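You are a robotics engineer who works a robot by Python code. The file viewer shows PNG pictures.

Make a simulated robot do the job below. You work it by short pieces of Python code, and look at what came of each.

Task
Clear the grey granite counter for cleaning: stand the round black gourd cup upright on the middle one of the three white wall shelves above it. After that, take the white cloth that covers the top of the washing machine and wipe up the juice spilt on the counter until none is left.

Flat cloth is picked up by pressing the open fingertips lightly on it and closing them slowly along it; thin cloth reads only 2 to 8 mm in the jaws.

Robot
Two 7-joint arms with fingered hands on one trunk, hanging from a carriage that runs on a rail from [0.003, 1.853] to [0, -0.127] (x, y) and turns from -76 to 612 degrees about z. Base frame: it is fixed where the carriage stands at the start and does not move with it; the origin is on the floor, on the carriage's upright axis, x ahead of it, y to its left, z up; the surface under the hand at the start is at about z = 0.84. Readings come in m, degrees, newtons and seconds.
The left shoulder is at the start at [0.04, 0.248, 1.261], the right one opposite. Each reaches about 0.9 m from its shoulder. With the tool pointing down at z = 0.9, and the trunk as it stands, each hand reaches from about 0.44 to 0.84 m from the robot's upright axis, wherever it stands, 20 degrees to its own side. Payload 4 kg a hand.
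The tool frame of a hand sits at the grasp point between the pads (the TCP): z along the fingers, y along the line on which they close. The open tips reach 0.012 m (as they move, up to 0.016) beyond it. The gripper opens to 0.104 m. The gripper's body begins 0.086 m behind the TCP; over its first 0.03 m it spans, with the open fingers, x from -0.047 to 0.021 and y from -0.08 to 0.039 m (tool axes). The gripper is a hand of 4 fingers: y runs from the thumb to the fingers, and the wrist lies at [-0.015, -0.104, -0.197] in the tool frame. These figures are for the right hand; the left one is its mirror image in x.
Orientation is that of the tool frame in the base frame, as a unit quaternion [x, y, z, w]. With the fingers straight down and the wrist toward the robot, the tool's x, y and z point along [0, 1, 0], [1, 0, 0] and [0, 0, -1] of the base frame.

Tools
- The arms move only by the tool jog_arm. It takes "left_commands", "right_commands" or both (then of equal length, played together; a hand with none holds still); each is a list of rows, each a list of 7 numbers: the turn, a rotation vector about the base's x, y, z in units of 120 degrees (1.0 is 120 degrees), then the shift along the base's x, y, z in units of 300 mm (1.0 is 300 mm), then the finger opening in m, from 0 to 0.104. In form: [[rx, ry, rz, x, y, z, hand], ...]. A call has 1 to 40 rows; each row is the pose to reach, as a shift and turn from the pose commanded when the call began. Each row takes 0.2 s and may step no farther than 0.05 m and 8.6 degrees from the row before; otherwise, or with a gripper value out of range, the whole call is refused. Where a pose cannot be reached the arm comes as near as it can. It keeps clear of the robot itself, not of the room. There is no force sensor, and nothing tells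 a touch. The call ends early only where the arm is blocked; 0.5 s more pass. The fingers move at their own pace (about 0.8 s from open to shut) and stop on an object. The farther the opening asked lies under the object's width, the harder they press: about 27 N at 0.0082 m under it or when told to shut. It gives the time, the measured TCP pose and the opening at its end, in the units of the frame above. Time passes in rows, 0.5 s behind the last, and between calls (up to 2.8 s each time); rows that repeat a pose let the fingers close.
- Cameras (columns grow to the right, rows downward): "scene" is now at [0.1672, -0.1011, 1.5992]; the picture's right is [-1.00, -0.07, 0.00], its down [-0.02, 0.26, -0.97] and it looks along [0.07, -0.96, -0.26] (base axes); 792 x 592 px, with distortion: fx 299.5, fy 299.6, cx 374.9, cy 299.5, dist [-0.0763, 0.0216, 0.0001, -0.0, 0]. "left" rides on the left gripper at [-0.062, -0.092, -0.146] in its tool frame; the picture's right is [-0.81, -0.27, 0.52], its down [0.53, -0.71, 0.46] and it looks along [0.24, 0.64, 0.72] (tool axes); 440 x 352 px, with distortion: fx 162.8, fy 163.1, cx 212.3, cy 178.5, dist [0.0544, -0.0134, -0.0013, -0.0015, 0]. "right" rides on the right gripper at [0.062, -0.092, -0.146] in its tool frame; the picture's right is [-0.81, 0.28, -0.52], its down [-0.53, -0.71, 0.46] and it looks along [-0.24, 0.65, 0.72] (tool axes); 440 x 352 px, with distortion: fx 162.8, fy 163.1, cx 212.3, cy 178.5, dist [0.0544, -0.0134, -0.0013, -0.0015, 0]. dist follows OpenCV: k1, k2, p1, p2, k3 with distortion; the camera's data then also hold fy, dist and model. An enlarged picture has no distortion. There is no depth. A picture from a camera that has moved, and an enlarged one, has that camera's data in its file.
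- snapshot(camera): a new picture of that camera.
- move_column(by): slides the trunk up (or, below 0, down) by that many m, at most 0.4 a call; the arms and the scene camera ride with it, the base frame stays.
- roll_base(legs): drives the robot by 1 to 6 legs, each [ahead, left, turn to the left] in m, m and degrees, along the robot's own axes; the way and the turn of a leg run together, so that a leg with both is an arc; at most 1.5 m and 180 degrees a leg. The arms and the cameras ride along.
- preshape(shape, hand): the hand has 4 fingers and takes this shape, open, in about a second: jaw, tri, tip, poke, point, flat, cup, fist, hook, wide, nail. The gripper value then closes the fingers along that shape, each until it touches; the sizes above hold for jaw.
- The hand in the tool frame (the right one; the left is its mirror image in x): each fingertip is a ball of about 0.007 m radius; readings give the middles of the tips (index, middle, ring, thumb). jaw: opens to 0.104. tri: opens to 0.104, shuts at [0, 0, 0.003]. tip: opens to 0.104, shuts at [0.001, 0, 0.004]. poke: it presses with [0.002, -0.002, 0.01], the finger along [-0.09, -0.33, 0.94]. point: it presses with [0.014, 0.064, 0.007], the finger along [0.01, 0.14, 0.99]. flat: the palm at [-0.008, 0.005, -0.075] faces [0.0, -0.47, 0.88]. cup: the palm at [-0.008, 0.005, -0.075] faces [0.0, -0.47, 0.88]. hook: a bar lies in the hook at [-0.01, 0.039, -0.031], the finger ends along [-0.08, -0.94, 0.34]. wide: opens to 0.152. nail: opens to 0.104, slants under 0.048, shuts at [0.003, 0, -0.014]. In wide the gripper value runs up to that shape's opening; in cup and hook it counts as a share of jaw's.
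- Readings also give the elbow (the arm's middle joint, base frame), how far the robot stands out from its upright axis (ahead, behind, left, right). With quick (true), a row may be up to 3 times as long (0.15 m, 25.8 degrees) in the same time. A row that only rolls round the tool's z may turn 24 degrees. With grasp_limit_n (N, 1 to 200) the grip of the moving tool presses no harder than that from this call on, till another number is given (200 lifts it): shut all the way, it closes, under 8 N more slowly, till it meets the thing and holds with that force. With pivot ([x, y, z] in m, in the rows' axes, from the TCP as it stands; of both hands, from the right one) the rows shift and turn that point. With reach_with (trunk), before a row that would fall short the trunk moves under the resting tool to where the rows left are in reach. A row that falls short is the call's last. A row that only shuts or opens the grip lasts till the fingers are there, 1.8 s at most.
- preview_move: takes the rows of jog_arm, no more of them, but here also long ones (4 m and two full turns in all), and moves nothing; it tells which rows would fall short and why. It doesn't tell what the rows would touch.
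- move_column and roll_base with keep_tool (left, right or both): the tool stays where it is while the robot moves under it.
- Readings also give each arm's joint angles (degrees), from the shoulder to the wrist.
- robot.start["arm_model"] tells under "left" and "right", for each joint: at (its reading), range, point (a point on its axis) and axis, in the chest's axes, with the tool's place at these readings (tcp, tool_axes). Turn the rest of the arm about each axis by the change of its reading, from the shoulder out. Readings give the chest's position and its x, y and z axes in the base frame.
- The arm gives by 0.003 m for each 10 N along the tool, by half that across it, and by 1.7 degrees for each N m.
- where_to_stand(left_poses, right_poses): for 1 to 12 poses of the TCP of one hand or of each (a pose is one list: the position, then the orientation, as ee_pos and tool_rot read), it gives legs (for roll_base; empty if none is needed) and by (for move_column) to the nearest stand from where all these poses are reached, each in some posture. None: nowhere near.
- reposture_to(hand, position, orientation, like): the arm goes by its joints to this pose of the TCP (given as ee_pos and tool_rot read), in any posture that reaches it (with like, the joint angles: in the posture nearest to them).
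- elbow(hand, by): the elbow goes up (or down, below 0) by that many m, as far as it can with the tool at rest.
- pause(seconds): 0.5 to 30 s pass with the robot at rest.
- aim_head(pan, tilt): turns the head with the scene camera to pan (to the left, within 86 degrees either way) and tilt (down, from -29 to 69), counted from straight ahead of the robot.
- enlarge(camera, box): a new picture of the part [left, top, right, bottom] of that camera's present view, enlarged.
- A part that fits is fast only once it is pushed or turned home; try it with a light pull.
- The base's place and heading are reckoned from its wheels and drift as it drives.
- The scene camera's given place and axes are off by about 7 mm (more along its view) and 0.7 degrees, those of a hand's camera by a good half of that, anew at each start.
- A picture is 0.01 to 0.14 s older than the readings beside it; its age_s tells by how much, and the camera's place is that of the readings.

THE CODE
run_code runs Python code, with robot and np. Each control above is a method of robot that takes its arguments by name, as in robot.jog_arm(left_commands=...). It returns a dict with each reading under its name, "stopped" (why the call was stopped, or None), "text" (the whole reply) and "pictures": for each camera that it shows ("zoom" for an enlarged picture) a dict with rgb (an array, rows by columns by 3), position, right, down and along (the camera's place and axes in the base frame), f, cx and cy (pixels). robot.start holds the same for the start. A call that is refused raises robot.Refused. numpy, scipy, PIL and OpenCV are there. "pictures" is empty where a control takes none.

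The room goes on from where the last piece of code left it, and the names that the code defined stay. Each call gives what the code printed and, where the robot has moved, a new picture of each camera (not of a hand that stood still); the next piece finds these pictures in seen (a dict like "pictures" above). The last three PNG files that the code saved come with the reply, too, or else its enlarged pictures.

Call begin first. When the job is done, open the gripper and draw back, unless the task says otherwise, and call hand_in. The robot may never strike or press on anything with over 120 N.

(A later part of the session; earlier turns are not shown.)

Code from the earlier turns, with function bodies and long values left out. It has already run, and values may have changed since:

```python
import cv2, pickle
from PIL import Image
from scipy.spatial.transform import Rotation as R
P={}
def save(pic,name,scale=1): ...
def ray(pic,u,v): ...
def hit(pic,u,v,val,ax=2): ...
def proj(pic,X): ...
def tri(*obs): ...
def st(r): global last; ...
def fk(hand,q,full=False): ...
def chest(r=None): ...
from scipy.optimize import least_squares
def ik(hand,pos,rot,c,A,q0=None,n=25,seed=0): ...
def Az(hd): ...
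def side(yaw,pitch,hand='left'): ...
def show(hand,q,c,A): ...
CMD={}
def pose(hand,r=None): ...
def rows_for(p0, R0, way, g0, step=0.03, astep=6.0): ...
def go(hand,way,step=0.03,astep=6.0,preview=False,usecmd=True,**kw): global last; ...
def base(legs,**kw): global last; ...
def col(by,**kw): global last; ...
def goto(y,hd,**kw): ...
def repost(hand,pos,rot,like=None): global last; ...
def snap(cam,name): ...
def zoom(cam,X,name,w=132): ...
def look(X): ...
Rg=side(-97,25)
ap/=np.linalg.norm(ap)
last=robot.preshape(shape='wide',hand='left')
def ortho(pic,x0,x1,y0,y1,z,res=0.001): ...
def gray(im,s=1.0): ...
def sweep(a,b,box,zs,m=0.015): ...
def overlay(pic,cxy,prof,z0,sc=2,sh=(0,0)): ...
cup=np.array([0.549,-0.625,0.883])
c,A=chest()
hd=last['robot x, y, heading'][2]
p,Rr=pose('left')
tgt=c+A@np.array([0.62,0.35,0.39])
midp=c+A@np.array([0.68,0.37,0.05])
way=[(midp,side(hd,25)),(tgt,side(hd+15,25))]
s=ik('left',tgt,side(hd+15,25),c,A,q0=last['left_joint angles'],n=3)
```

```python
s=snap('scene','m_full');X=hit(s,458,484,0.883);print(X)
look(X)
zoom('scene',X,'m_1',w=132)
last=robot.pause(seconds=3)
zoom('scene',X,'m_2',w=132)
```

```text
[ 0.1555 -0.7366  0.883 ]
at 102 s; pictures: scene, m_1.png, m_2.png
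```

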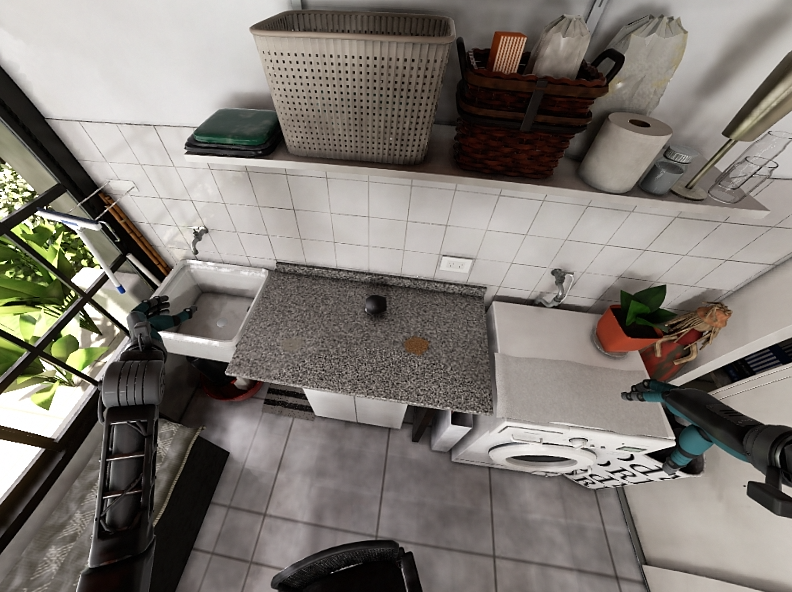

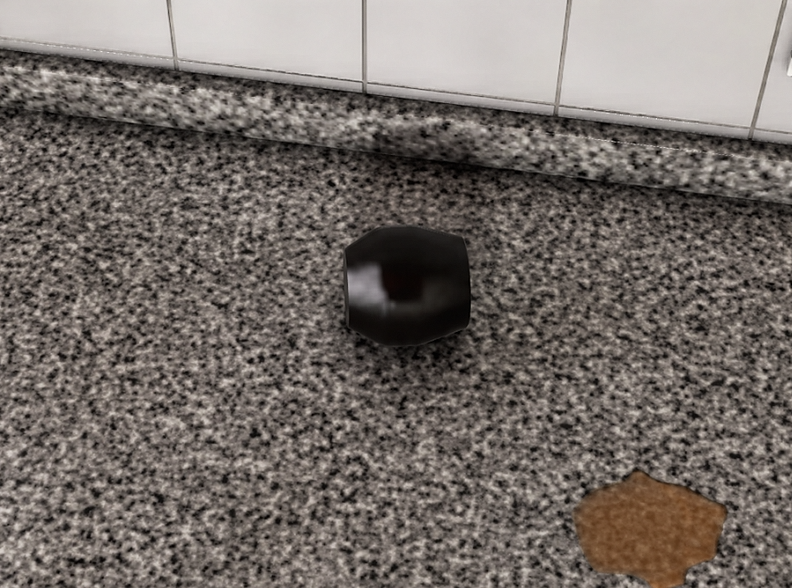

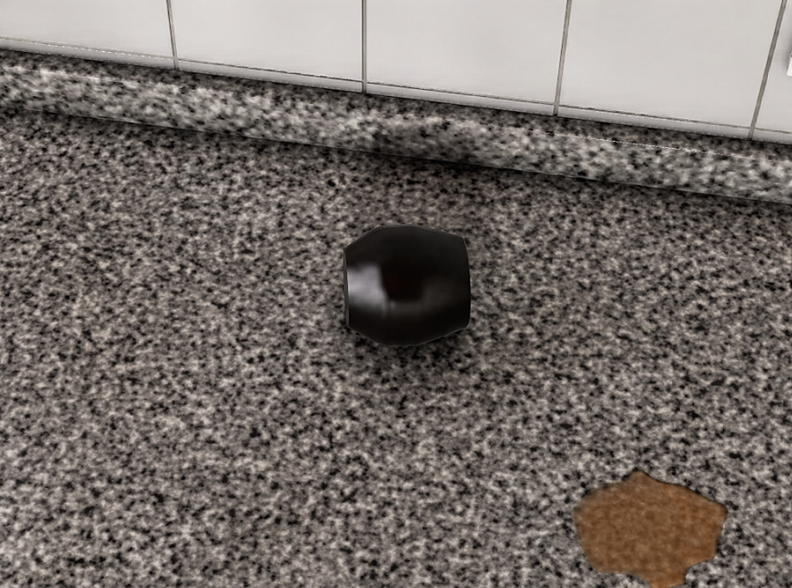

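```python
for nm,(a,b),tp in [('j',((257,128),(417,217)),[0.5471,-0.6281,0.8831]),('k',((263,131),(424,218)),[0.5486,-0.6274,0.8821]),('l',((264,135),(386,233)),[0.5486,-0.6264,0.9621])]:
    X,e=tri((P[nm+'_l'],*a),(P[nm+'_s'],b[0]+18,b[1]-1));print(nm,X,e,'belly centre in tool',Rg.T@(X-[0,0,0.045]-tp))
# hand seen along its x axis
c,A=chest();hd=last['robot x, y, heading'][2]
go('left',[(c+A@np.array([0.55,0.15,-0.05]),side(hd-10,0),0.104)],grasp_limit_n=200)
p,Rr=pose('left');look(p)
zoom('scene',p-0.04*Rr[:,2],'n_104',w=240)
go('left',[(None,None,0.085,2)])
print(last['left_fingertips'])
zoom('scene',p-0.04*Rr[:,2],'n_085',w=240)
```

```text
j [ 0.5577 -0.6314  0.9176] [0.0009, 0.0009] belly centre in tool [0.0087 0.0109 0.0062]
k [ 0.5554 -0.6343  0.9172] [0.0004, 0.0004] belly centre in tool [0.0064 0.0076 0.0096]
l [ 0.5507 -0.6312  1.0019] [0.0013, 0.0013] belly centre in tool [0.0028 0.0026 0.0063]
left rows 12 pos [ 0.2441 -0.2622  1.583 ] err [-0.0005 -0.0001 -0.0017] rot err [-0.1  0.2  0.1] open 0.1043 q [20.5, 12.1, -37.8, 128.9, -54.4, -85.4, 135.7] elbow [0.3241, 0.1354, 1.3421] chest z 1.6361
left rows 2 pos [ 0.244  -0.2622  1.5831] err [-0.0006 -0.0001 -0.0016] rot err [-0.   0.1 -0.1] open 0.0897 q [20.4, 12.0, -37.7, 129.0, -54.3, -85.3, 135.6] elbow [0.3241, 0.1354, 1.3421] chest z 1.6362
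[[-0.0047, 0.0477, 0.0061], [0.0118, 0.0488, 0.0044], [0.0271, 0.0496, -0.0003], [-0.0001, -0.0493, 0.0035]]
at 108 s; pictures: scene, left, n_104.png, n_085.png
```

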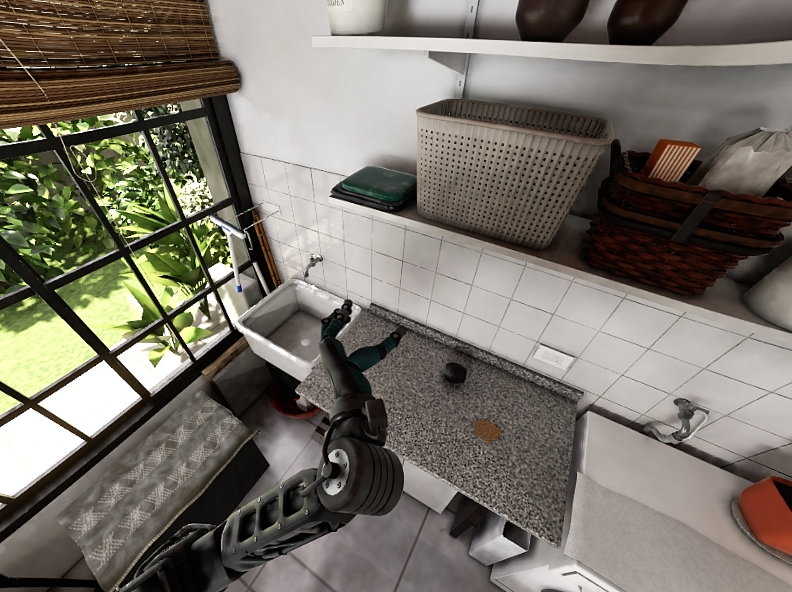

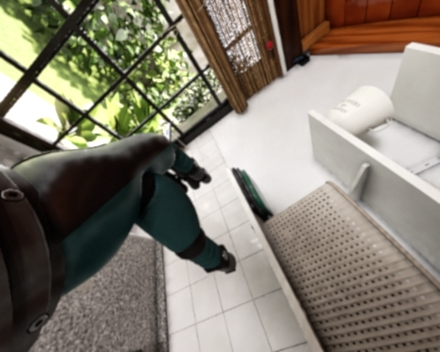

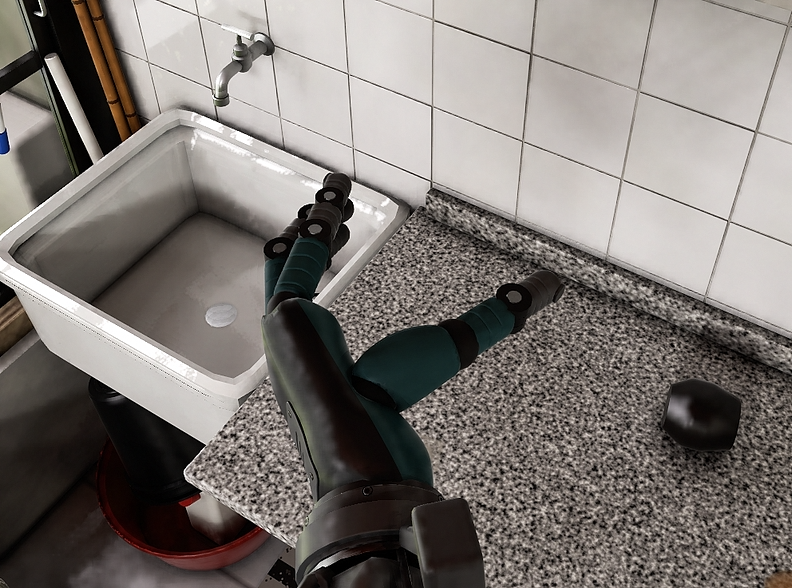

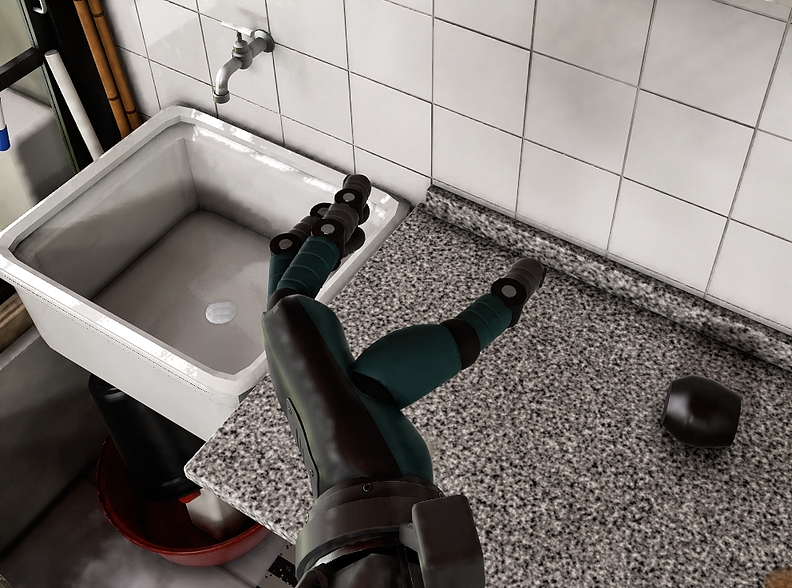

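```python
def toolview(pic,p,Rr,x0=0.0,res=0.0003,sh=(0,0)):
    ys=np.arange(0.1,-0.1,-res);zs=np.arange(0.04,-0.14,-res)
    Yg,Zg=np.meshgrid(ys,zs);pts=np.stack([np.full(Yg.size,x0),Yg.ravel(),Zg.ravel()],1)@Rr.T+p
    uv=(proj(pic,pts)+sh).astype(np.float32).reshape(Yg.shape+(2,))
    im=cv2.remap(np.asarray(pic['rgb']).astype(np.uint8),uv[...,0],uv[...,1],cv2.INTER_LINEAR)
    im=((im/255.)**0.6*255).astype(np.uint8).copy()
    f=lambda y,z:(int((0.1-y)/res),int((0.04-z)/res))
    return im,f
p,Rr=pose('left');tips=np.array(last['left_fingertips'])@Rr.T+p
print(proj(P['n_085'],tips))
im,f=toolview(P['n_085'],p,Rr,-0.003,sh=(-18,0))
for t in last['left_fingertips']: cv2.circle(im,f(t[1],t[2]),int(0.007/0.0003),(255,0,0),1)
for zc,co in ((-0.01,(0,255,0)),(-0.022,(255,255,0))): cv2.circle(im,f(0.003,zc),int(0.043/0.0003),co,1)
for z in np.arange(-0.12,0.03,0.02): cv2.putText(im,'%.2f'%z,f(0.098,z),0,0.4,(255,0,255),1)
Image.fromarray(im).save('o.png')
```

```text
[[369.8382 188.861 ]
 [367.9418 212.8502]
 [363.277  238.0009]
 [535.5525 270.9654]]
at 108 s; pictures: o.png
```

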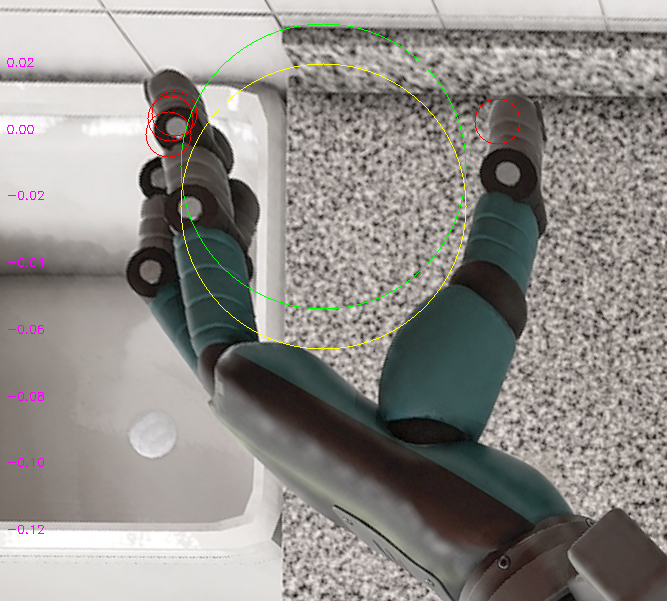

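```python
def fixscene(pic,a=0.0112,b=0.0):
    q=dict(pic);Rm=R.from_rotvec(np.array(pic['down'])*a+np.array(pic['right'])*b).as_matrix()
    for k in ('right','down','along'): q[k]=Rm@np.array(pic[k])
    return q
print(proj(fixscene(P['n_085']),tips))
m=fixscene(P['m_2']);B=hit(m,346,289,0.883);M=hit(m,469,281,0.883);C=hit(m,406,286,0.881);print(B,M,C)
ax=(B-M);ax[2]=0;ax/=np.linalg.norm(ax);print(ax,np.degrees(np.arctan2(ax[1],ax[0])))
def lying_R(ax,phi):
    dn=np.array([0,0,-1.]);ph=np.radians(phi)
    z=np.cos(ph)*dn+np.sin(ph)*ax;x=np.cos(ph)*ax-np.sin(ph)*dn
    return np.stack([x,np.cross(z,x),z],1)
Rl=lying_R(ax,12)
col(-0.25)
goto(0.1,-100)
c,A=chest()
pre=np.array([C[0]-0.02,-0.58,1.13])
s=ik('left',pre,Rl,c,A,q0=[20,20,-10,100,0,-60,10],n=4);show('left',s[0],c,A)
repost('left',pre,Rl,s[0])
go('left',[(None,None,0.152,2)])
look(C)
```

```text
[[359.0163 188.8742]
 [357.1165 212.8862]
 [352.4426 238.0638]
 [524.7123 270.8666]]
[ 0.1813 -0.741   0.883 ] [ 0.0947 -0.7614  0.883 ] [ 0.1392 -0.7516  0.881 ]
[0.9732 0.2301 0.    ] 13.30159461711207
col None [0.0007, 0.2528, 1.3879] [-0.508, 0.255]
base None [-0.0001, 0.0976, -100.3] [0.0, 0.0954, 1.3869] head pan, tilt: [21.0, 42.6]
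[  39.    4.  -16.   88.  -17. -100.   26.] elbow [ 0.211 -0.212  1.152] wrist [ 0.07  -0.484  1.326]
left None [0.1193, -0.58, 1.1309] [40.7, 10.0, -22.0, 88.4, -9.1, -100.7, 31.5] [0.2427, -0.2232, 1.1644] [0.0001, 0.0955, 1.3867]
left rows 2 pos [ 0.1191 -0.5803  1.131 ] err [-0.0002 -0.0003  0.0001] rot err [-0.   0.1  0.1] open 0.1513 q [40.7, 10.0, -22.1, 88.5, -9.2, -100.6, 31.7] elbow [0.2427, -0.2232, 1.1644] chest z 1.3867
at 120 s; pictures: scene, right, left
```

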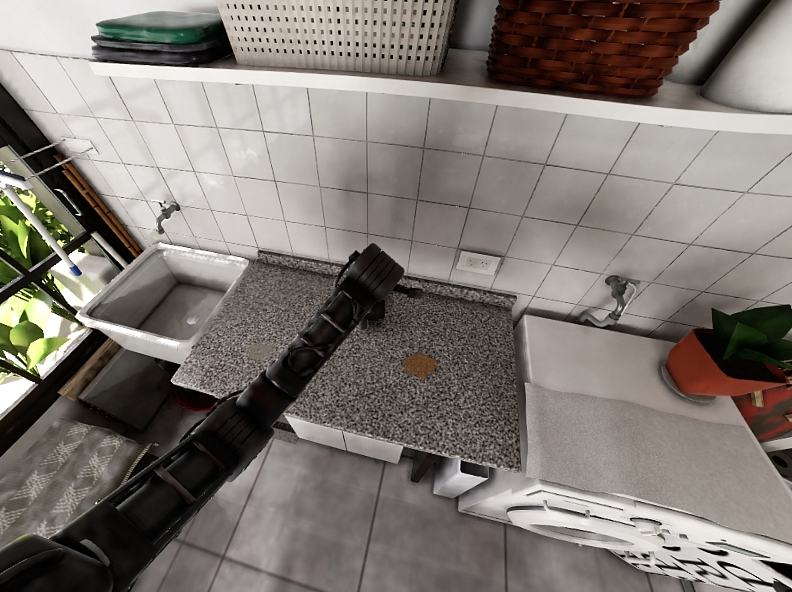

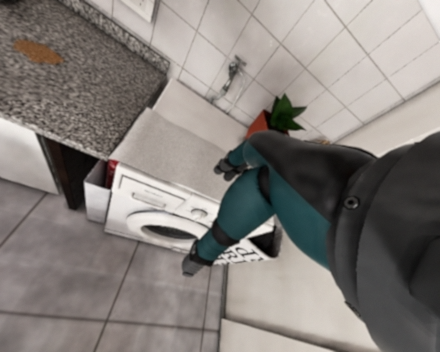

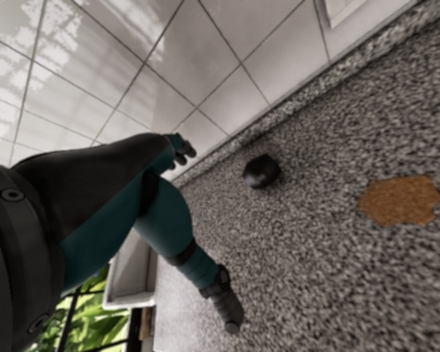

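```python
goto(-0.04,-100)
go('left',[([0.12,-0.66,1.13],)])
col(-0.11)
zoom('left',C,'p_l1',w=120)
go('left',[([0.06,-0.70,1.02],)])
zoom('left',C,'p_l2',w=120)
go('left',[([0.25,-0.66,1.02],)])
zoom('left',C,'p_l3',w=120)
look(C)
zoom('scene',C,'p_s',w=132)
Image.fromarray(np.hstack([((P[k]['rgb']/255.)**0.6*255).astype(np.uint8) for k in ('p_l1','p_l2','p_l3')])).save('o.png')
```

```text
base None [-0.0028, -0.0388, -100.2] [0.001, -0.0389, 1.3872] head pan, tilt: [23.7, 49.7]
left rows 2 pos [ 0.119  -0.6588  1.1297] err [-0.001   0.0012 -0.0003] rot err [-0.1 -0.  -0. ] open 0.1512 q [34.0, 13.0, -23.8, 101.9, -9.1, -107.4, 33.4] elbow [0.2614, -0.3319, 1.1385] chest z 1.3873
col None [-0.0004, -0.0387, 1.2776] [-0.399, 0.364]
left rows 3 pos [ 0.0585 -0.7015  1.0208] err [-0.0015 -0.0015  0.0008] rot err [ 0.  -0.1  0.1] open 0.1512 q [44.3, 7.4, -30.2, 85.4, -8.3, -103.6, 38.7] elbow [0.2196, -0.3694, 1.0635] chest z 1.276
left rows 7 pos [ 0.249  -0.6603  1.0183] err [-0.001  -0.0003 -0.0017] rot err [-0.1  0.1 -0. ] open 0.1512 q [28.2, 31.9, -16.1, 107.8, 7.5, -101.9, 32.3] elbow [0.3721, -0.3082, 1.0448] chest z 1.2764
at 128 s; pictures: scene, right, left, p_l3.png, p_s.png, o.png
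```

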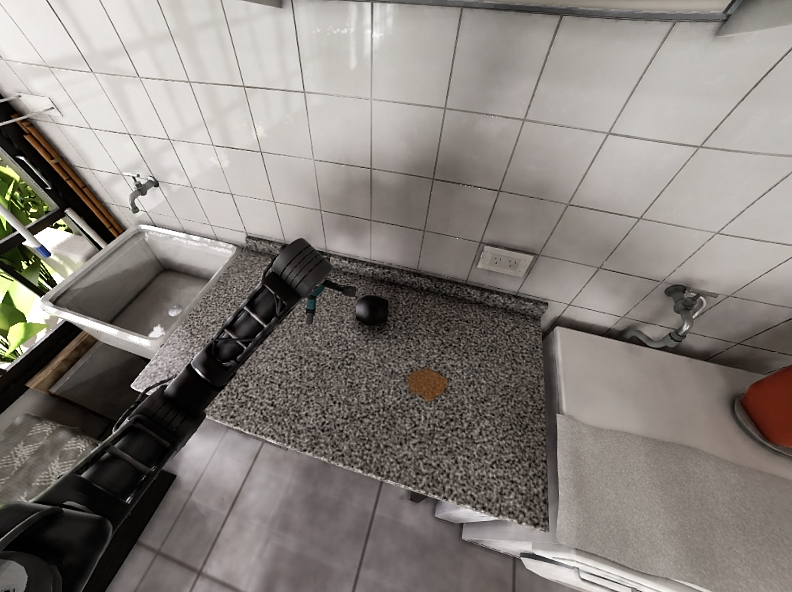

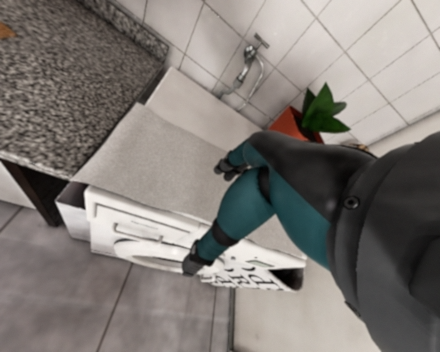

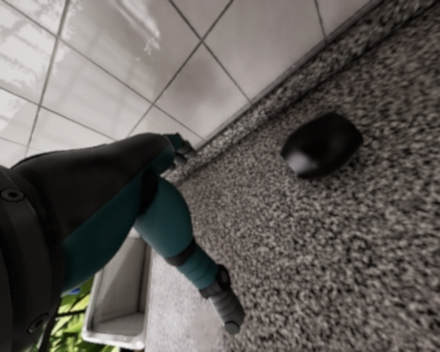

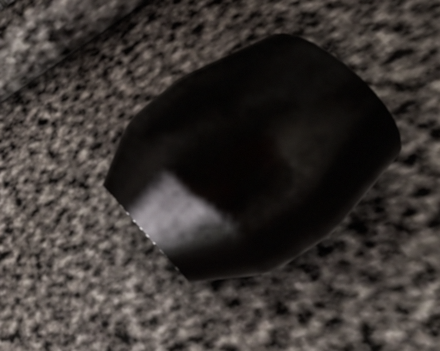

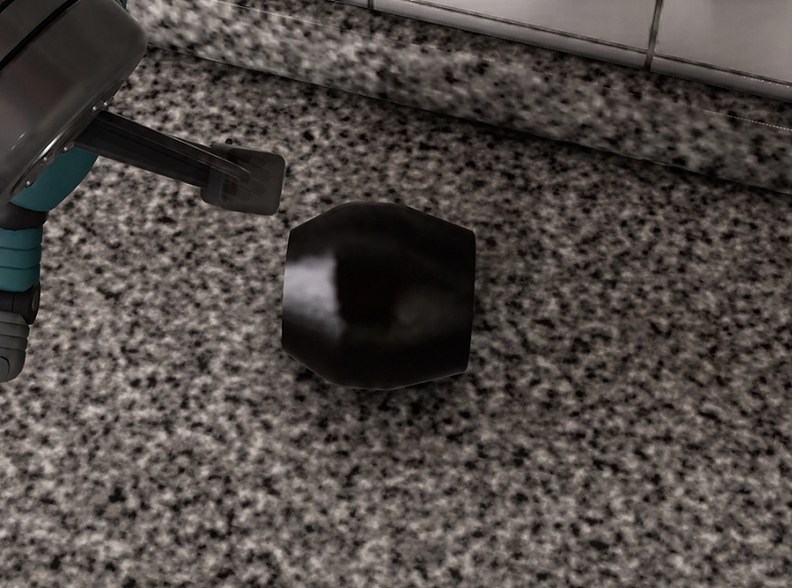

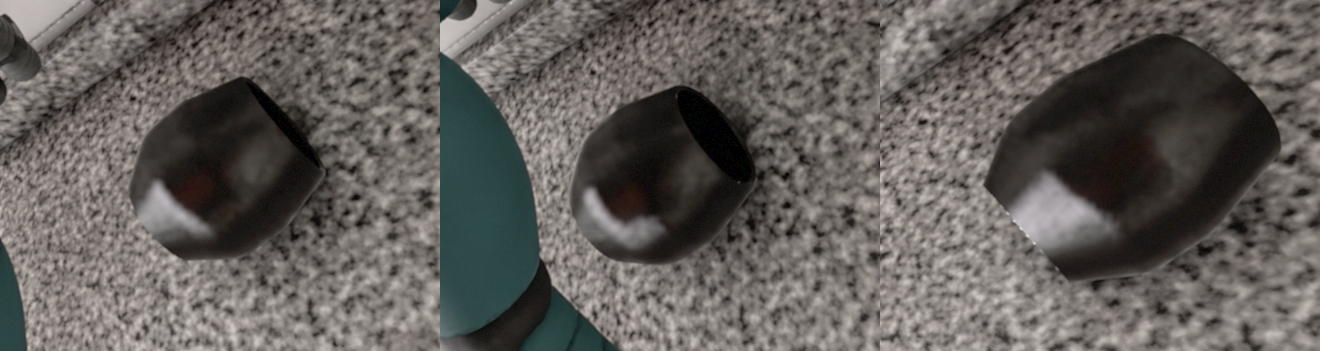

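```python
sil={'p_l1':[(246,77),(215,86),(183,102),(150,130),(136,160),(130,193),(150,234),(182,258),(235,257),(282,221),(325,178)],
'p_l2':[(242,85),(210,94),(170,114),(141,152),(132,200),(152,247),(200,263),(245,255),(285,222),(315,182),(310,150)],
'p_l3':[(105,186),(122,135),(135,115),(205,65),(280,33),(330,52),(380,100),(401,145),(385,172),(335,232),(270,272),(190,280),(145,235)],
'p_s':[(290,230),(343,204),(378,201),(420,209),(475,232),(474,300),(468,371),(400,387),(365,388),(330,381),(282,348),(284,290)]}
from scipy.spatial import ConvexHull
def cup_pts(Cc,up,prof,n=60):
    a=np.cross(up,[0.3,0.9,0.1]);a/=np.linalg.norm(a);b=np.cross(up,a);t=np.linspace(0,2*np.pi,n,endpoint=False)
    return np.vstack([Cc+h*up+r*(np.outer(np.cos(t),a)+np.outer(np.sin(t),b)) for h,r in prof])
def sd(pic,pts,S):
    eq=ConvexHull(proj(pic,pts)).equations;S=np.array(S,float)
    return (S@eq[:,:2].T+eq[:,2]).max(1)
def unpack(x):
    up=np.array([np.cos(x[4])*np.cos(x[3]),np.cos(x[4])*np.sin(x[3]),np.sin(x[4])]);L=x[5]
    return x[:3],up,[(-L/2,x[6]),(-L*0.22,x[7]),(-L*0.03,x[8]),(L*0.13,x[9]),(L/2,x[10])]
def f(x):
    Cc,up,prof=unpack(x);pts=cup_pts(Cc,up,prof);out=[]
    for k,S in sil.items():
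        pic=P[k];sh=np.zeros(2)
        if k=='p_s': pic=fixscene(pic);sh=x[11:13]*1000
        out.append(sd(pic,pts,np.array(S)+sh)*np.linalg.norm(Cc-pic['position'])/pic['f']*1000)
    return np.r_[np.concatenate(out),x[11:13]*100]
x0=np.r_[C,np.radians(193),-0.1,0.087,0.027,0.04,0.043,0.041,0.032,0,0]
s=least_squares(f,x0,x_scale=0.01,diff_step=1e-4);print(s.x,np.std(s.fun));Cc,up,cprof=unpack(s.x);print(Cc,up,np.degrees(s.x[3:5]),np.array(cprof))
```

```text
[ 0.1359 -0.7503  0.8882  3.3483 -0.014   0.0859  0.0283  0.0423  0.0436
  0.0423  0.0322  0.0021 -0.0015] 0.883613322188811
[ 0.1359 -0.7503  0.8882] [-0.9786 -0.2052 -0.014 ] [191.8408  -0.8008] [[-0.043   0.0283]
 [-0.0189  0.0423]
 [-0.0026  0.0436]
 [ 0.0112  0.0423]
 [ 0.043   0.0322]]
at 128 s; pictures: none, as the robot has not moved
```

```python
ax=-up.copy();ax[2]=0;ax/=np.linalg.norm(ax)
Rl=lying_R(ax,12)
belly=np.array([0.1355,-0.7503,0.886])+0.003*ax
off=np.array([0.003,0.002,-0.016])
G=belly-Rl@off;print(G)
go('left',[(G+[0,0,0.13],Rl)])
go('left',[(G+[0,0,0.04],None,0.14),(G,None,0.135,6)],step=0.02)
print(last['left_fingertips'])
zoom('scene',belly,'q_s',w=132)
zoom('left',belly,'q_l',w=240)
```

```text
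[ 0.1384 -0.7476  0.8697]
left rows 5 pos [ 0.1361 -0.7504  1.0005] err [-0.0023 -0.0028  0.0008] rot err [ 0.2 -0.2 -0.1] open 0.1512 q [45.2, 16.1, -27.8, 80.1, -0.4, -93.9, 34.9] elbow [0.269, -0.3764, 1.0742] chest z 1.2764
left rows 11 pos [ 0.14   -0.7469  0.8705] err [0.0016 0.0007 0.0008] rot err [-0.  -0.2 -0.2] open 0.136 q [37.7, 15.4, -30.8, 70.5, -3.6, -78.4, 41.4] elbow [0.2705, -0.3486, 1.0424] chest z 1.2762
[[-0.0058, 0.0738, -0.0074], [0.0113, 0.0746, -0.006], [0.0268, 0.0751, -0.01], [-0.0004, -0.0747, -0.008]]
at 132 s; pictures: scene, left, q_s.png, q_l.png
```

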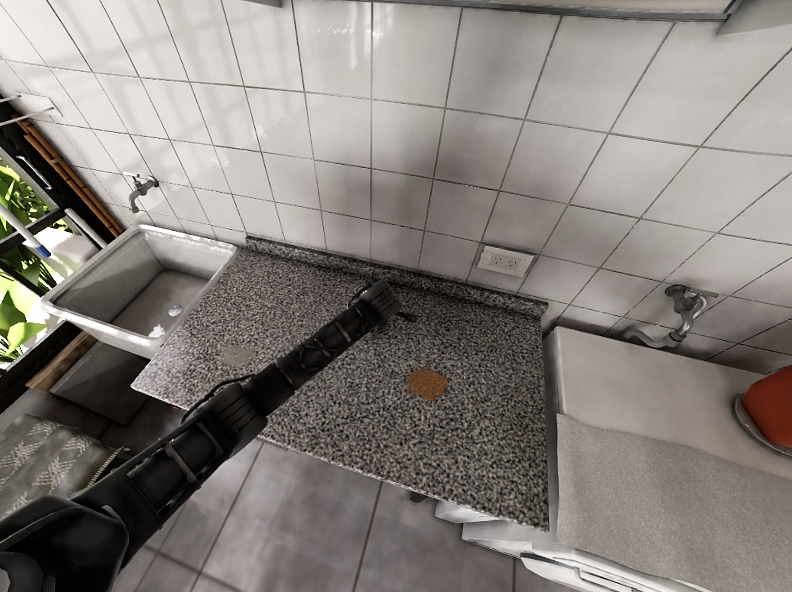

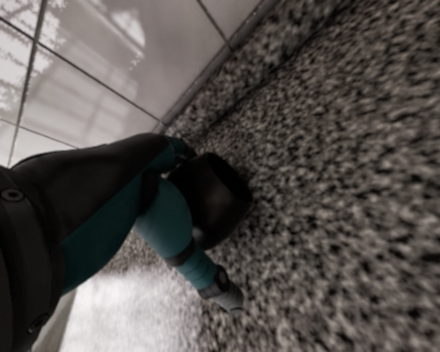

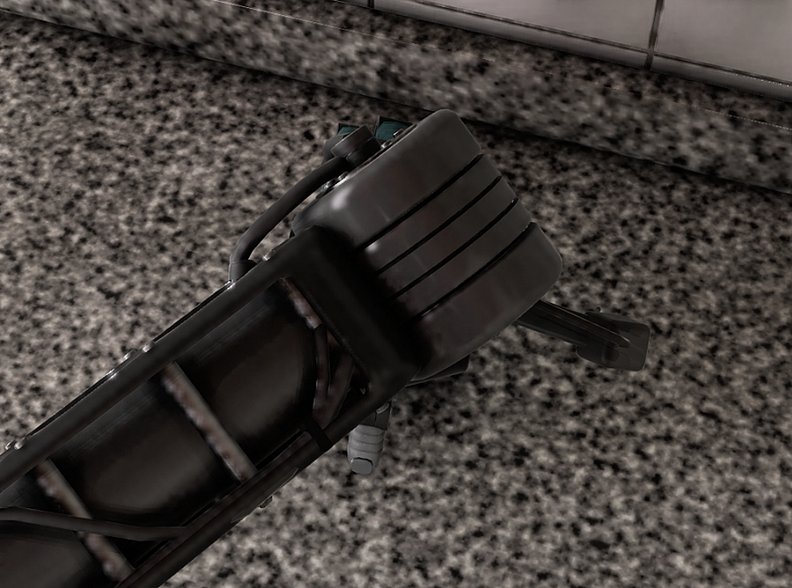

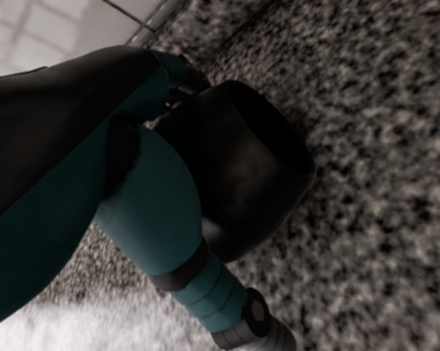

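```python
def bright(im,g=0.5): return ((np.asarray(im)/255.)**g*255).astype(np.uint8)
def ov_cup(pic,Cc,up,sc=1,prof=None):
    im=bright(pic['rgb']).copy()
    for q in proj(pic,cup_pts(Cc,up,[cprof[0],cprof[2],cprof[4]],40)): cv2.circle(im,(int(round(q[0])),int(round(q[1]))),0,(0,255,0),-1)
    return im
def hz(name,box=(140,110,300,238),cam='left'):
    z=robot.enlarge(camera=cam,box=list(box))['pictures']['zoom'];P[name]=z;return z
a0=hz('r0')
go('left',[(None,None,0.11,3),(None,None,0.095,3),(None,None,0.06,7),(None,None,0.06,3)],grasp_limit_n=16)
print(last['left_fingertips']);a1=hz('r1')
go('left',[(G+[0,0,0.006],None,None,3)])
print(last['left_fingertips']);a2=hz('r2')
last=robot.pause(seconds=10);print(last['left_opening'],last['left_fingertips']);a3=hz('r3')
C0=np.array([0.1355,-0.7503,0.887])
Image.fromarray(np.vstack([np.hstack([ov_cup(a0,C0,up),ov_cup(a1,C0,up)]),np.hstack([ov_cup(a2,C0+[0,0,0.006],up),ov_cup(a3,C0+[0,0,0.006],up)])])).resize((1320,1056),Image.LANCZOS).save('o.png')
```

```text
left rows 16 pos [ 0.1395 -0.7485  0.8704] err [ 0.0011 -0.0009  0.0007] rot err [-0.2 -0.1 -0.2] open 0.0865 q [37.8, 15.3, -30.8, 70.5, -3.6, -78.4, 41.4] elbow [0.2662, -0.3441, 1.0437] chest z 1.2762
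[[-0.0061, 0.0533, 0.0053], [0.0111, 0.0456, 0.0045], [0.027, 0.0506, 0.0004], [0.0001, -0.0459, 0.0042]]
left rows 3 pos [ 0.1379 -0.7476  0.875 ] err [-0.0005  0.     -0.0007] rot err [-0.1 -0.1 -0.1] open 0.0865 q [37.8, 15.5, -30.7, 71.3, -3.5, -79.2, 41.1] elbow [0.2681, -0.3486, 1.0397] chest z 1.2762
[[-0.0061, 0.0533, 0.0053], [0.0111, 0.0456, 0.0045], [0.027, 0.0506, 0.0004], [0.0001, -0.0459, 0.0042]]
0.0853 [[-0.0062, 0.0496, 0.0044], [0.0112, 0.0454, 0.0055], [0.027, 0.0506, 0.0004], [0.0001, -0.0459, 0.0042]]
at 149 s; pictures: scene, left, o.png
```

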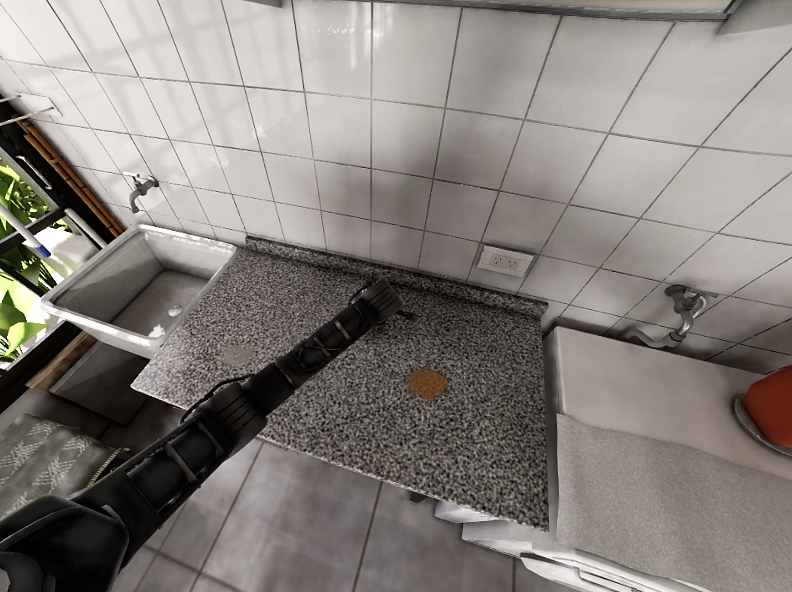

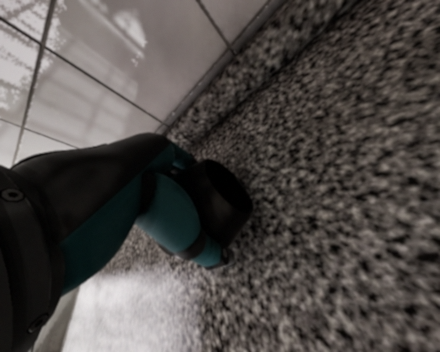

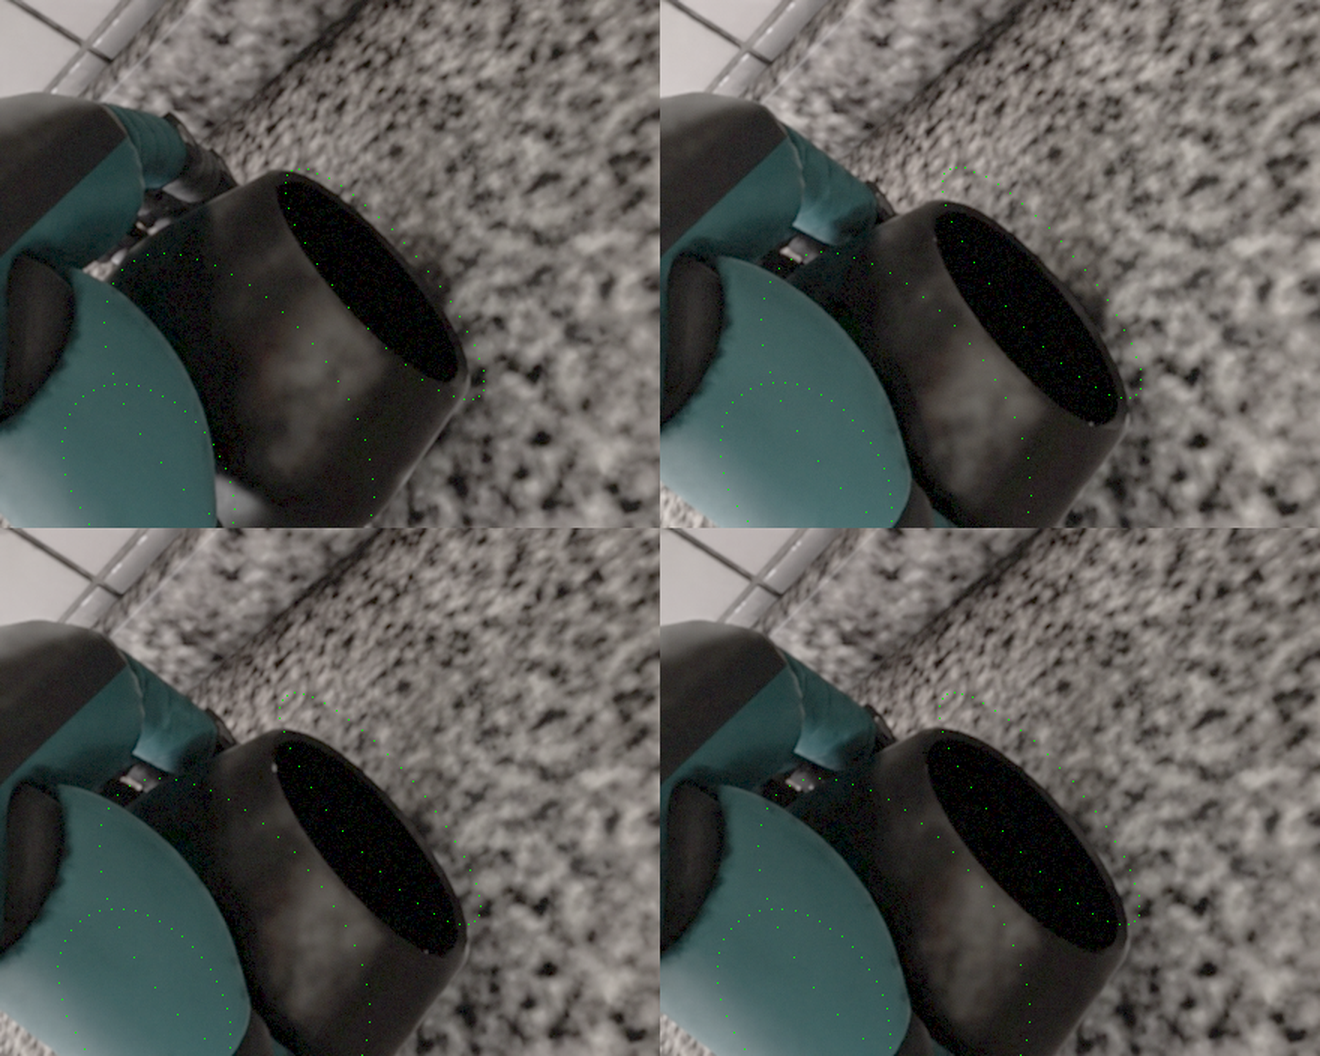

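```python
def mouth(pic,seed=(245,210),thr=None,dbg=False):
    g=cv2.GaussianBlur(cv2.cvtColor(np.asarray(pic['rgb']).astype(np.uint8),cv2.COLOR_RGB2GRAY).astype(np.float32),(0,0),1.5)
    base_=g[seed[1]-3:seed[1]+4,seed[0]-3:seed[0]+4].mean()
    m=(g<base_+(thr or 2.5)).astype(np.uint8);m=cv2.morphologyEx(m,cv2.MORPH_OPEN,np.ones((7,7),np.uint8))
    n,lab=cv2.connectedComponents(m);m=(lab==lab[seed[1],seed[0]]).astype(np.uint8)
    cn=max(cv2.findContours(m,cv2.RETR_EXTERNAL,cv2.CHAIN_APPROX_NONE)[0],key=len)
    e=cv2.fitEllipse(cn);return e,cn[:,0,:]
def mouth_pose(pic,hand_pose=None,r=0.029,**kw):
    e,cn=mouth(pic,**kw);p,Rr=hand_pose or pose('left')
    rays=np.array([Rr.T@ray(pic,float(u),float(v))[1] for u,v in cn[::4]]);o=Rr.T@(pic['position']-p)
    def f(x):
        n=np.array([-1,x[3],x[4]]);n/=np.linalg.norm(n)
        t=((x[:3]-o)@n)/(rays@n);Q=o+rays*t[:,None]
        return (np.linalg.norm(Q-x[:3],axis=1)-r)*1000
    s=least_squares(f,[-0.042,0,-0.025,0,-0.2]);n=np.array([-1,s.x[3],s.x[4]]);n/=np.linalg.norm(n)
    return s.x[:3],n,float(np.std(s.fun)),e
def rep(pic,**kw):
    c_,n,er,e=mouth_pose(pic,**kw);print('t',last['t'],'mouth',c_,'axis',n,'belly',c_-0.046*n,'err %.2f'%er,'ell',np.round(e[0],1),np.round(e[1],1),round(e[2],1),'open',last['left_opening'],[t[1] for t in last['left_fingertips']])
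for a in (a1,a2,a3): rep(a)
go('left',[(G+[0,0,0.010],None,None,2)])
ims=[]
for i in range(4):
    a=hz('r');rep(a);ims.append(bright(a['rgb']))
    if i<3: last=robot.pause(seconds=6)
Image.fromarray(np.vstack([np.hstack(ims[:2]),np.hstack(ims[2:])])).save('o.png')
```

```text
t 148.9 mouth [-0.0364 -0.0048 -0.0224] axis [-0.9855  0.0222 -0.1685] belly [ 0.0089 -0.0058 -0.0146] err 0.76 ell [245. 210.] [ 53.6 180.8] 140.7 open 0.0853 [0.0496, 0.0454, 0.0506, -0.0459]
t 148.9 mouth [-0.0812 -0.0739 -0.1341] axis [-0.7289 -0.4586 -0.5083] belly [-0.0476 -0.0528 -0.1107] err 0.00 ell [245.2 211.5] [ 54.8 183.2] 141.1 open 0.0853 [0.0496, 0.0454, 0.0506, -0.0459]
t 148.9 mouth [-0.08   -0.0719 -0.1352] axis [-0.7635 -0.4689 -0.444 ] belly [-0.0449 -0.0503 -0.1147] err 0.00 ell [242.2 209.6] [ 60.3 186.5] 139.3 open 0.0853 [0.0496, 0.0454, 0.0506, -0.0459]
left rows 2 pos [ 0.1384 -0.7479  0.8793] err [-0.     -0.0003 -0.0004] rot err [-0.2 -0.1 -0.2] open 0.0853 q [38.1, 15.5, -30.5, 71.6, -3.3, -79.6, 40.9] elbow [0.2684, -0.347, 1.0439] chest z 1.2762
t 149.6 mouth [-0.0355 -0.0058 -0.0313] axis [-0.9796  0.0236 -0.1997] belly [ 0.0096 -0.0069 -0.0221] err 0.85 ell [242.5 210.1] [ 60.2 186.9] 139.5 open 0.0853 [0.0496, 0.0454, 0.0506, -0.0459]
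t 155.6 mouth [-0.0354 -0.0053 -0.0303] axis [-0.981   0.0203 -0.1928] belly [ 0.0097 -0.0063 -0.0214] err 0.73 ell [243.3 209.9] [ 58.7 184.5] 139.8 open 0.0851 [0.0504, 0.0454, 0.0506, -0.0459]
t 161.6 mouth [-0.0805 -0.0733 -0.1329] axis [-0.7485 -0.4098 -0.5213] belly [-0.0461 -0.0544 -0.109 ] err 0.00 ell [242.4 210.5] [ 59.7 186.6] 140.0 open 0.0852 [0.0512, 0.0475, 0.0506, -0.046]
t 167.6 mouth [-0.081  -0.0764 -0.1303] axis [-0.7315 -0.3097 -0.6074] belly [-0.0474 -0.0621 -0.1024] err 0.00 ell [242.2 209.7] [ 57.9 183. ] 139.7 open 0.0852 [0.0499, 0.0475, 0.0506, -0.0453]
at 168 s; pictures: scene, left, o.png
```

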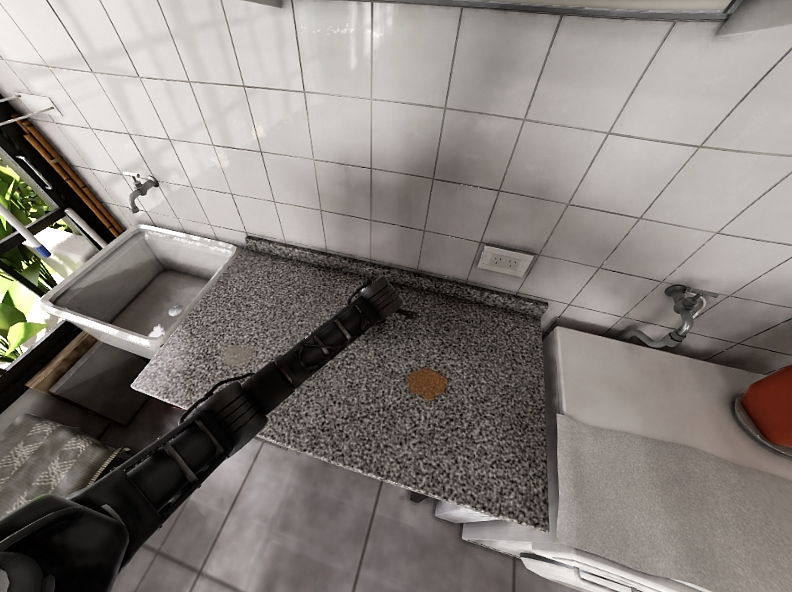

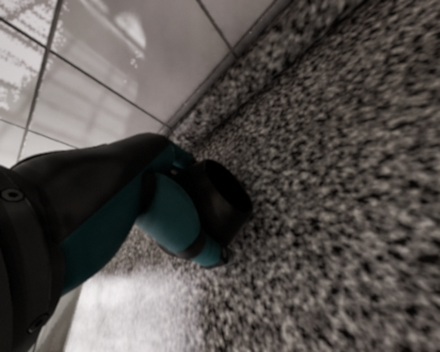

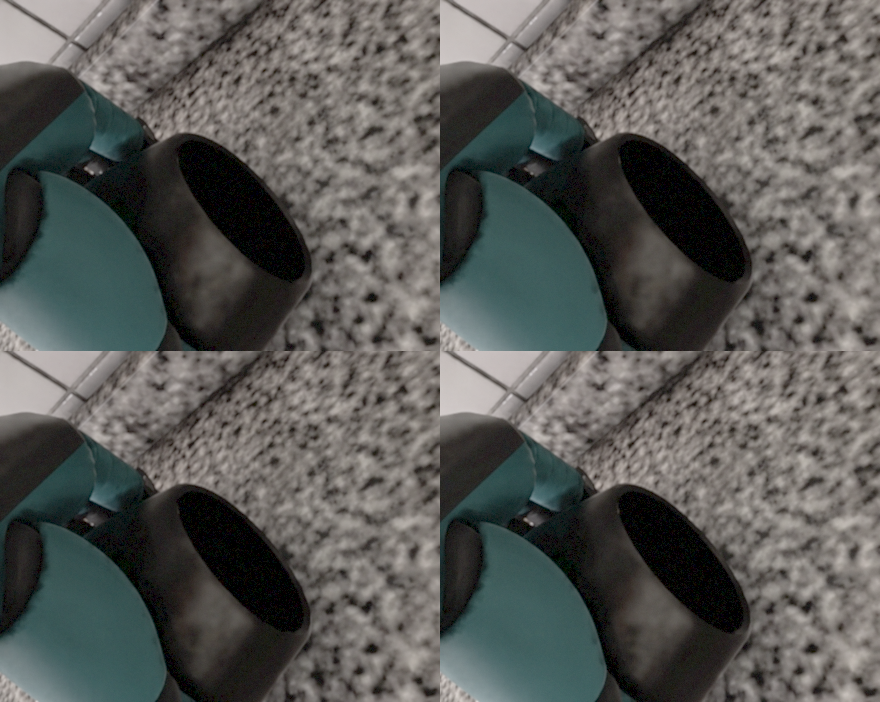

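```python
def mouth_pose(pic,hand_pose=None,r=0.029,**kw):
    e,cn=mouth(pic,**kw);p,Rr=hand_pose or pose('left')
    rays=np.array([Rr.T@ray(pic,float(u),float(v))[1] for u,v in cn[::4]]);o=Rr.T@(pic['position']-p)
    def f(x):
        n=np.array([-1,x[3],x[4]]);n/=np.linalg.norm(n)
        t=((x[:3]-o)@n)/(rays@n);Q=o+rays*t[:,None]
        Qc=x[:3]+(Q-x[:3])*r/np.linalg.norm(Q-x[:3],axis=1)[:,None]
        uv=proj(pic,Qc@Rr.T+p);return (uv-cn[::4]).ravel()
    s=least_squares(f,[-0.036,-0.005,-0.028,0.02,-0.2],x_scale=[.001,.001,.001,.02,.02]);n=np.array([-1,s.x[3],s.x[4]]);n/=np.linalg.norm(n)
    return s.x[:3],n,float(np.std(s.fun)),e
rep(a)
Ru=side(-115,12)
p0,R0=CMD['left']
way=[(p0+[0,0,0.035],None,None,3),([0.2,-0.68,0.92],Ru)]
rows,_=rows_for(p0,R0,way,0.06,0.02,4)
keyp=np.array([[0.015,-0.104,-0.197],[0.047,0.04,-0.09],[0.047,-0.08,-0.11],[0.035,0.06,0.0],[0,-0.06,0.01]])
for rw in rows[::4]+[rows[-1]]:
    Rr=R.from_rotvec(np.radians(np.array(rw[:3])*120)).as_matrix()@R0;pp=p0+np.array(rw[3:6])*0.3
    print(np.round((keyp@Rr.T+pp)[:,2],3))
print(len(rows),go('left',way,step=0.02,astep=4,preview=True))
```

```text
t 167.6 mouth [-0.0347 -0.0039 -0.0286] axis [-0.9802  0.0209 -0.1967] belly [ 0.0104 -0.0048 -0.0196] err 1.08 ell [242.2 209.7] [ 57.9 183. ] 139.7 open 0.0852 [0.0499, 0.0475, 0.0506, -0.0453]
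[1.087 0.989 1.009 0.899 0.882]
[1.107 1.011 1.025 0.922 0.902]
[1.093 1.003 1.007 0.919 0.898]
[1.072 0.989 0.985 0.915 0.897]
[1.044 0.969 0.961 0.909 0.898]
[1.012 0.945 0.938 0.901 0.902]
[0.979 0.919 0.916 0.894 0.909]
[0.946 0.893 0.897 0.886 0.918]
[0.946 0.893 0.897 0.886 0.918]
29 every row is in reach
left fingertips at the last pose, as now bent (base frame): [[0.242, -0.707, 0.924], [0.241, -0.702, 0.907], [0.248, -0.696, 0.893], [0.157, -0.664, 0.918]]
at 168 s; pictures: scene
```

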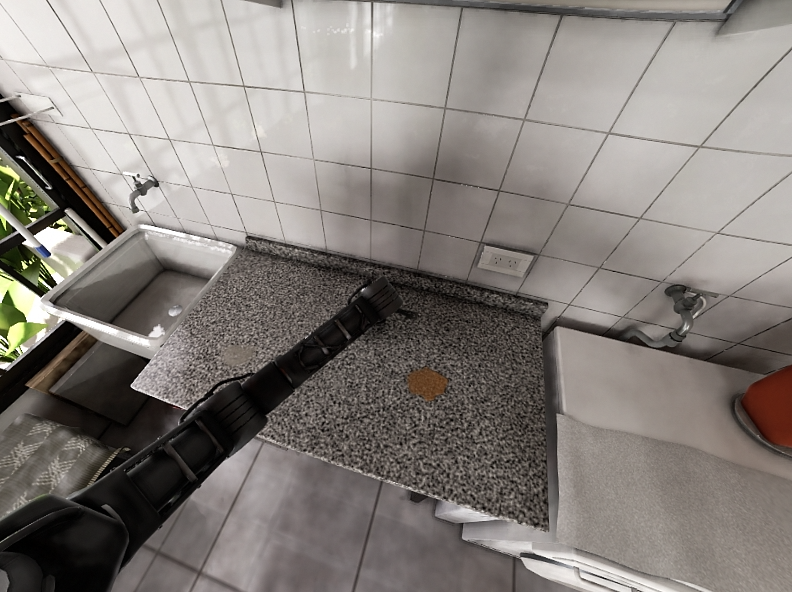

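```python
go('left',way,step=0.02,astep=4)
ims=[]
for i in range(3):
    a=hz('r')
    try: rep(a)
    except Exception as e: print(e)
    ims.append(bright(a['rgb']))
    if i<2: last=robot.pause(seconds=6)
p,Rr=pose('left');look(p);z=zoom('scene',p,'s_s',w=132)
Image.fromarray(np.hstack(ims)).save('o.png')
```

```text
left rows 29 pos [ 0.1997 -0.6802  0.9191] err [-0.0003 -0.0002 -0.0009] rot err [-0.  -0.1  0.1] open 0.0852 q [-7.6, 0.1, 1.5, 101.6, -57.5, -25.4, 141.5] elbow [0.2392, -0.1108, 0.9547] chest z 1.2772
t 173.9 mouth [-0.0324  0.001  -0.0203] axis [-0.9818  0.0082 -0.1896] belly [ 0.0127  0.0006 -0.0115] err 0.68 ell [240.5 209.5] [ 56.5 167.4] 140.4 open 0.0852 [0.0516, 0.0475, 0.0506, -0.0453]
t 179.9 mouth [-0.0325  0.0003 -0.0213] axis [-0.9814  0.007  -0.1917] belly [ 0.0126  0.     -0.0125] err 0.63 ell [240.4 209.3] [ 56.6 167.3] 140.3 open 0.0851 [0.0516, 0.0475, 0.0506, -0.0453]
t 185.9 mouth [-0.0325  0.0005 -0.0207] axis [-0.9825  0.0044 -0.1864] belly [ 0.0127  0.0003 -0.0121] err 0.59 ell [240.9 209.7] [ 55.8 167. ] 140.7 open 0.0851 [0.0516, 0.0475, 0.0506, -0.0452]
at 187 s; pictures: scene, left, s_s.png, o.png
```

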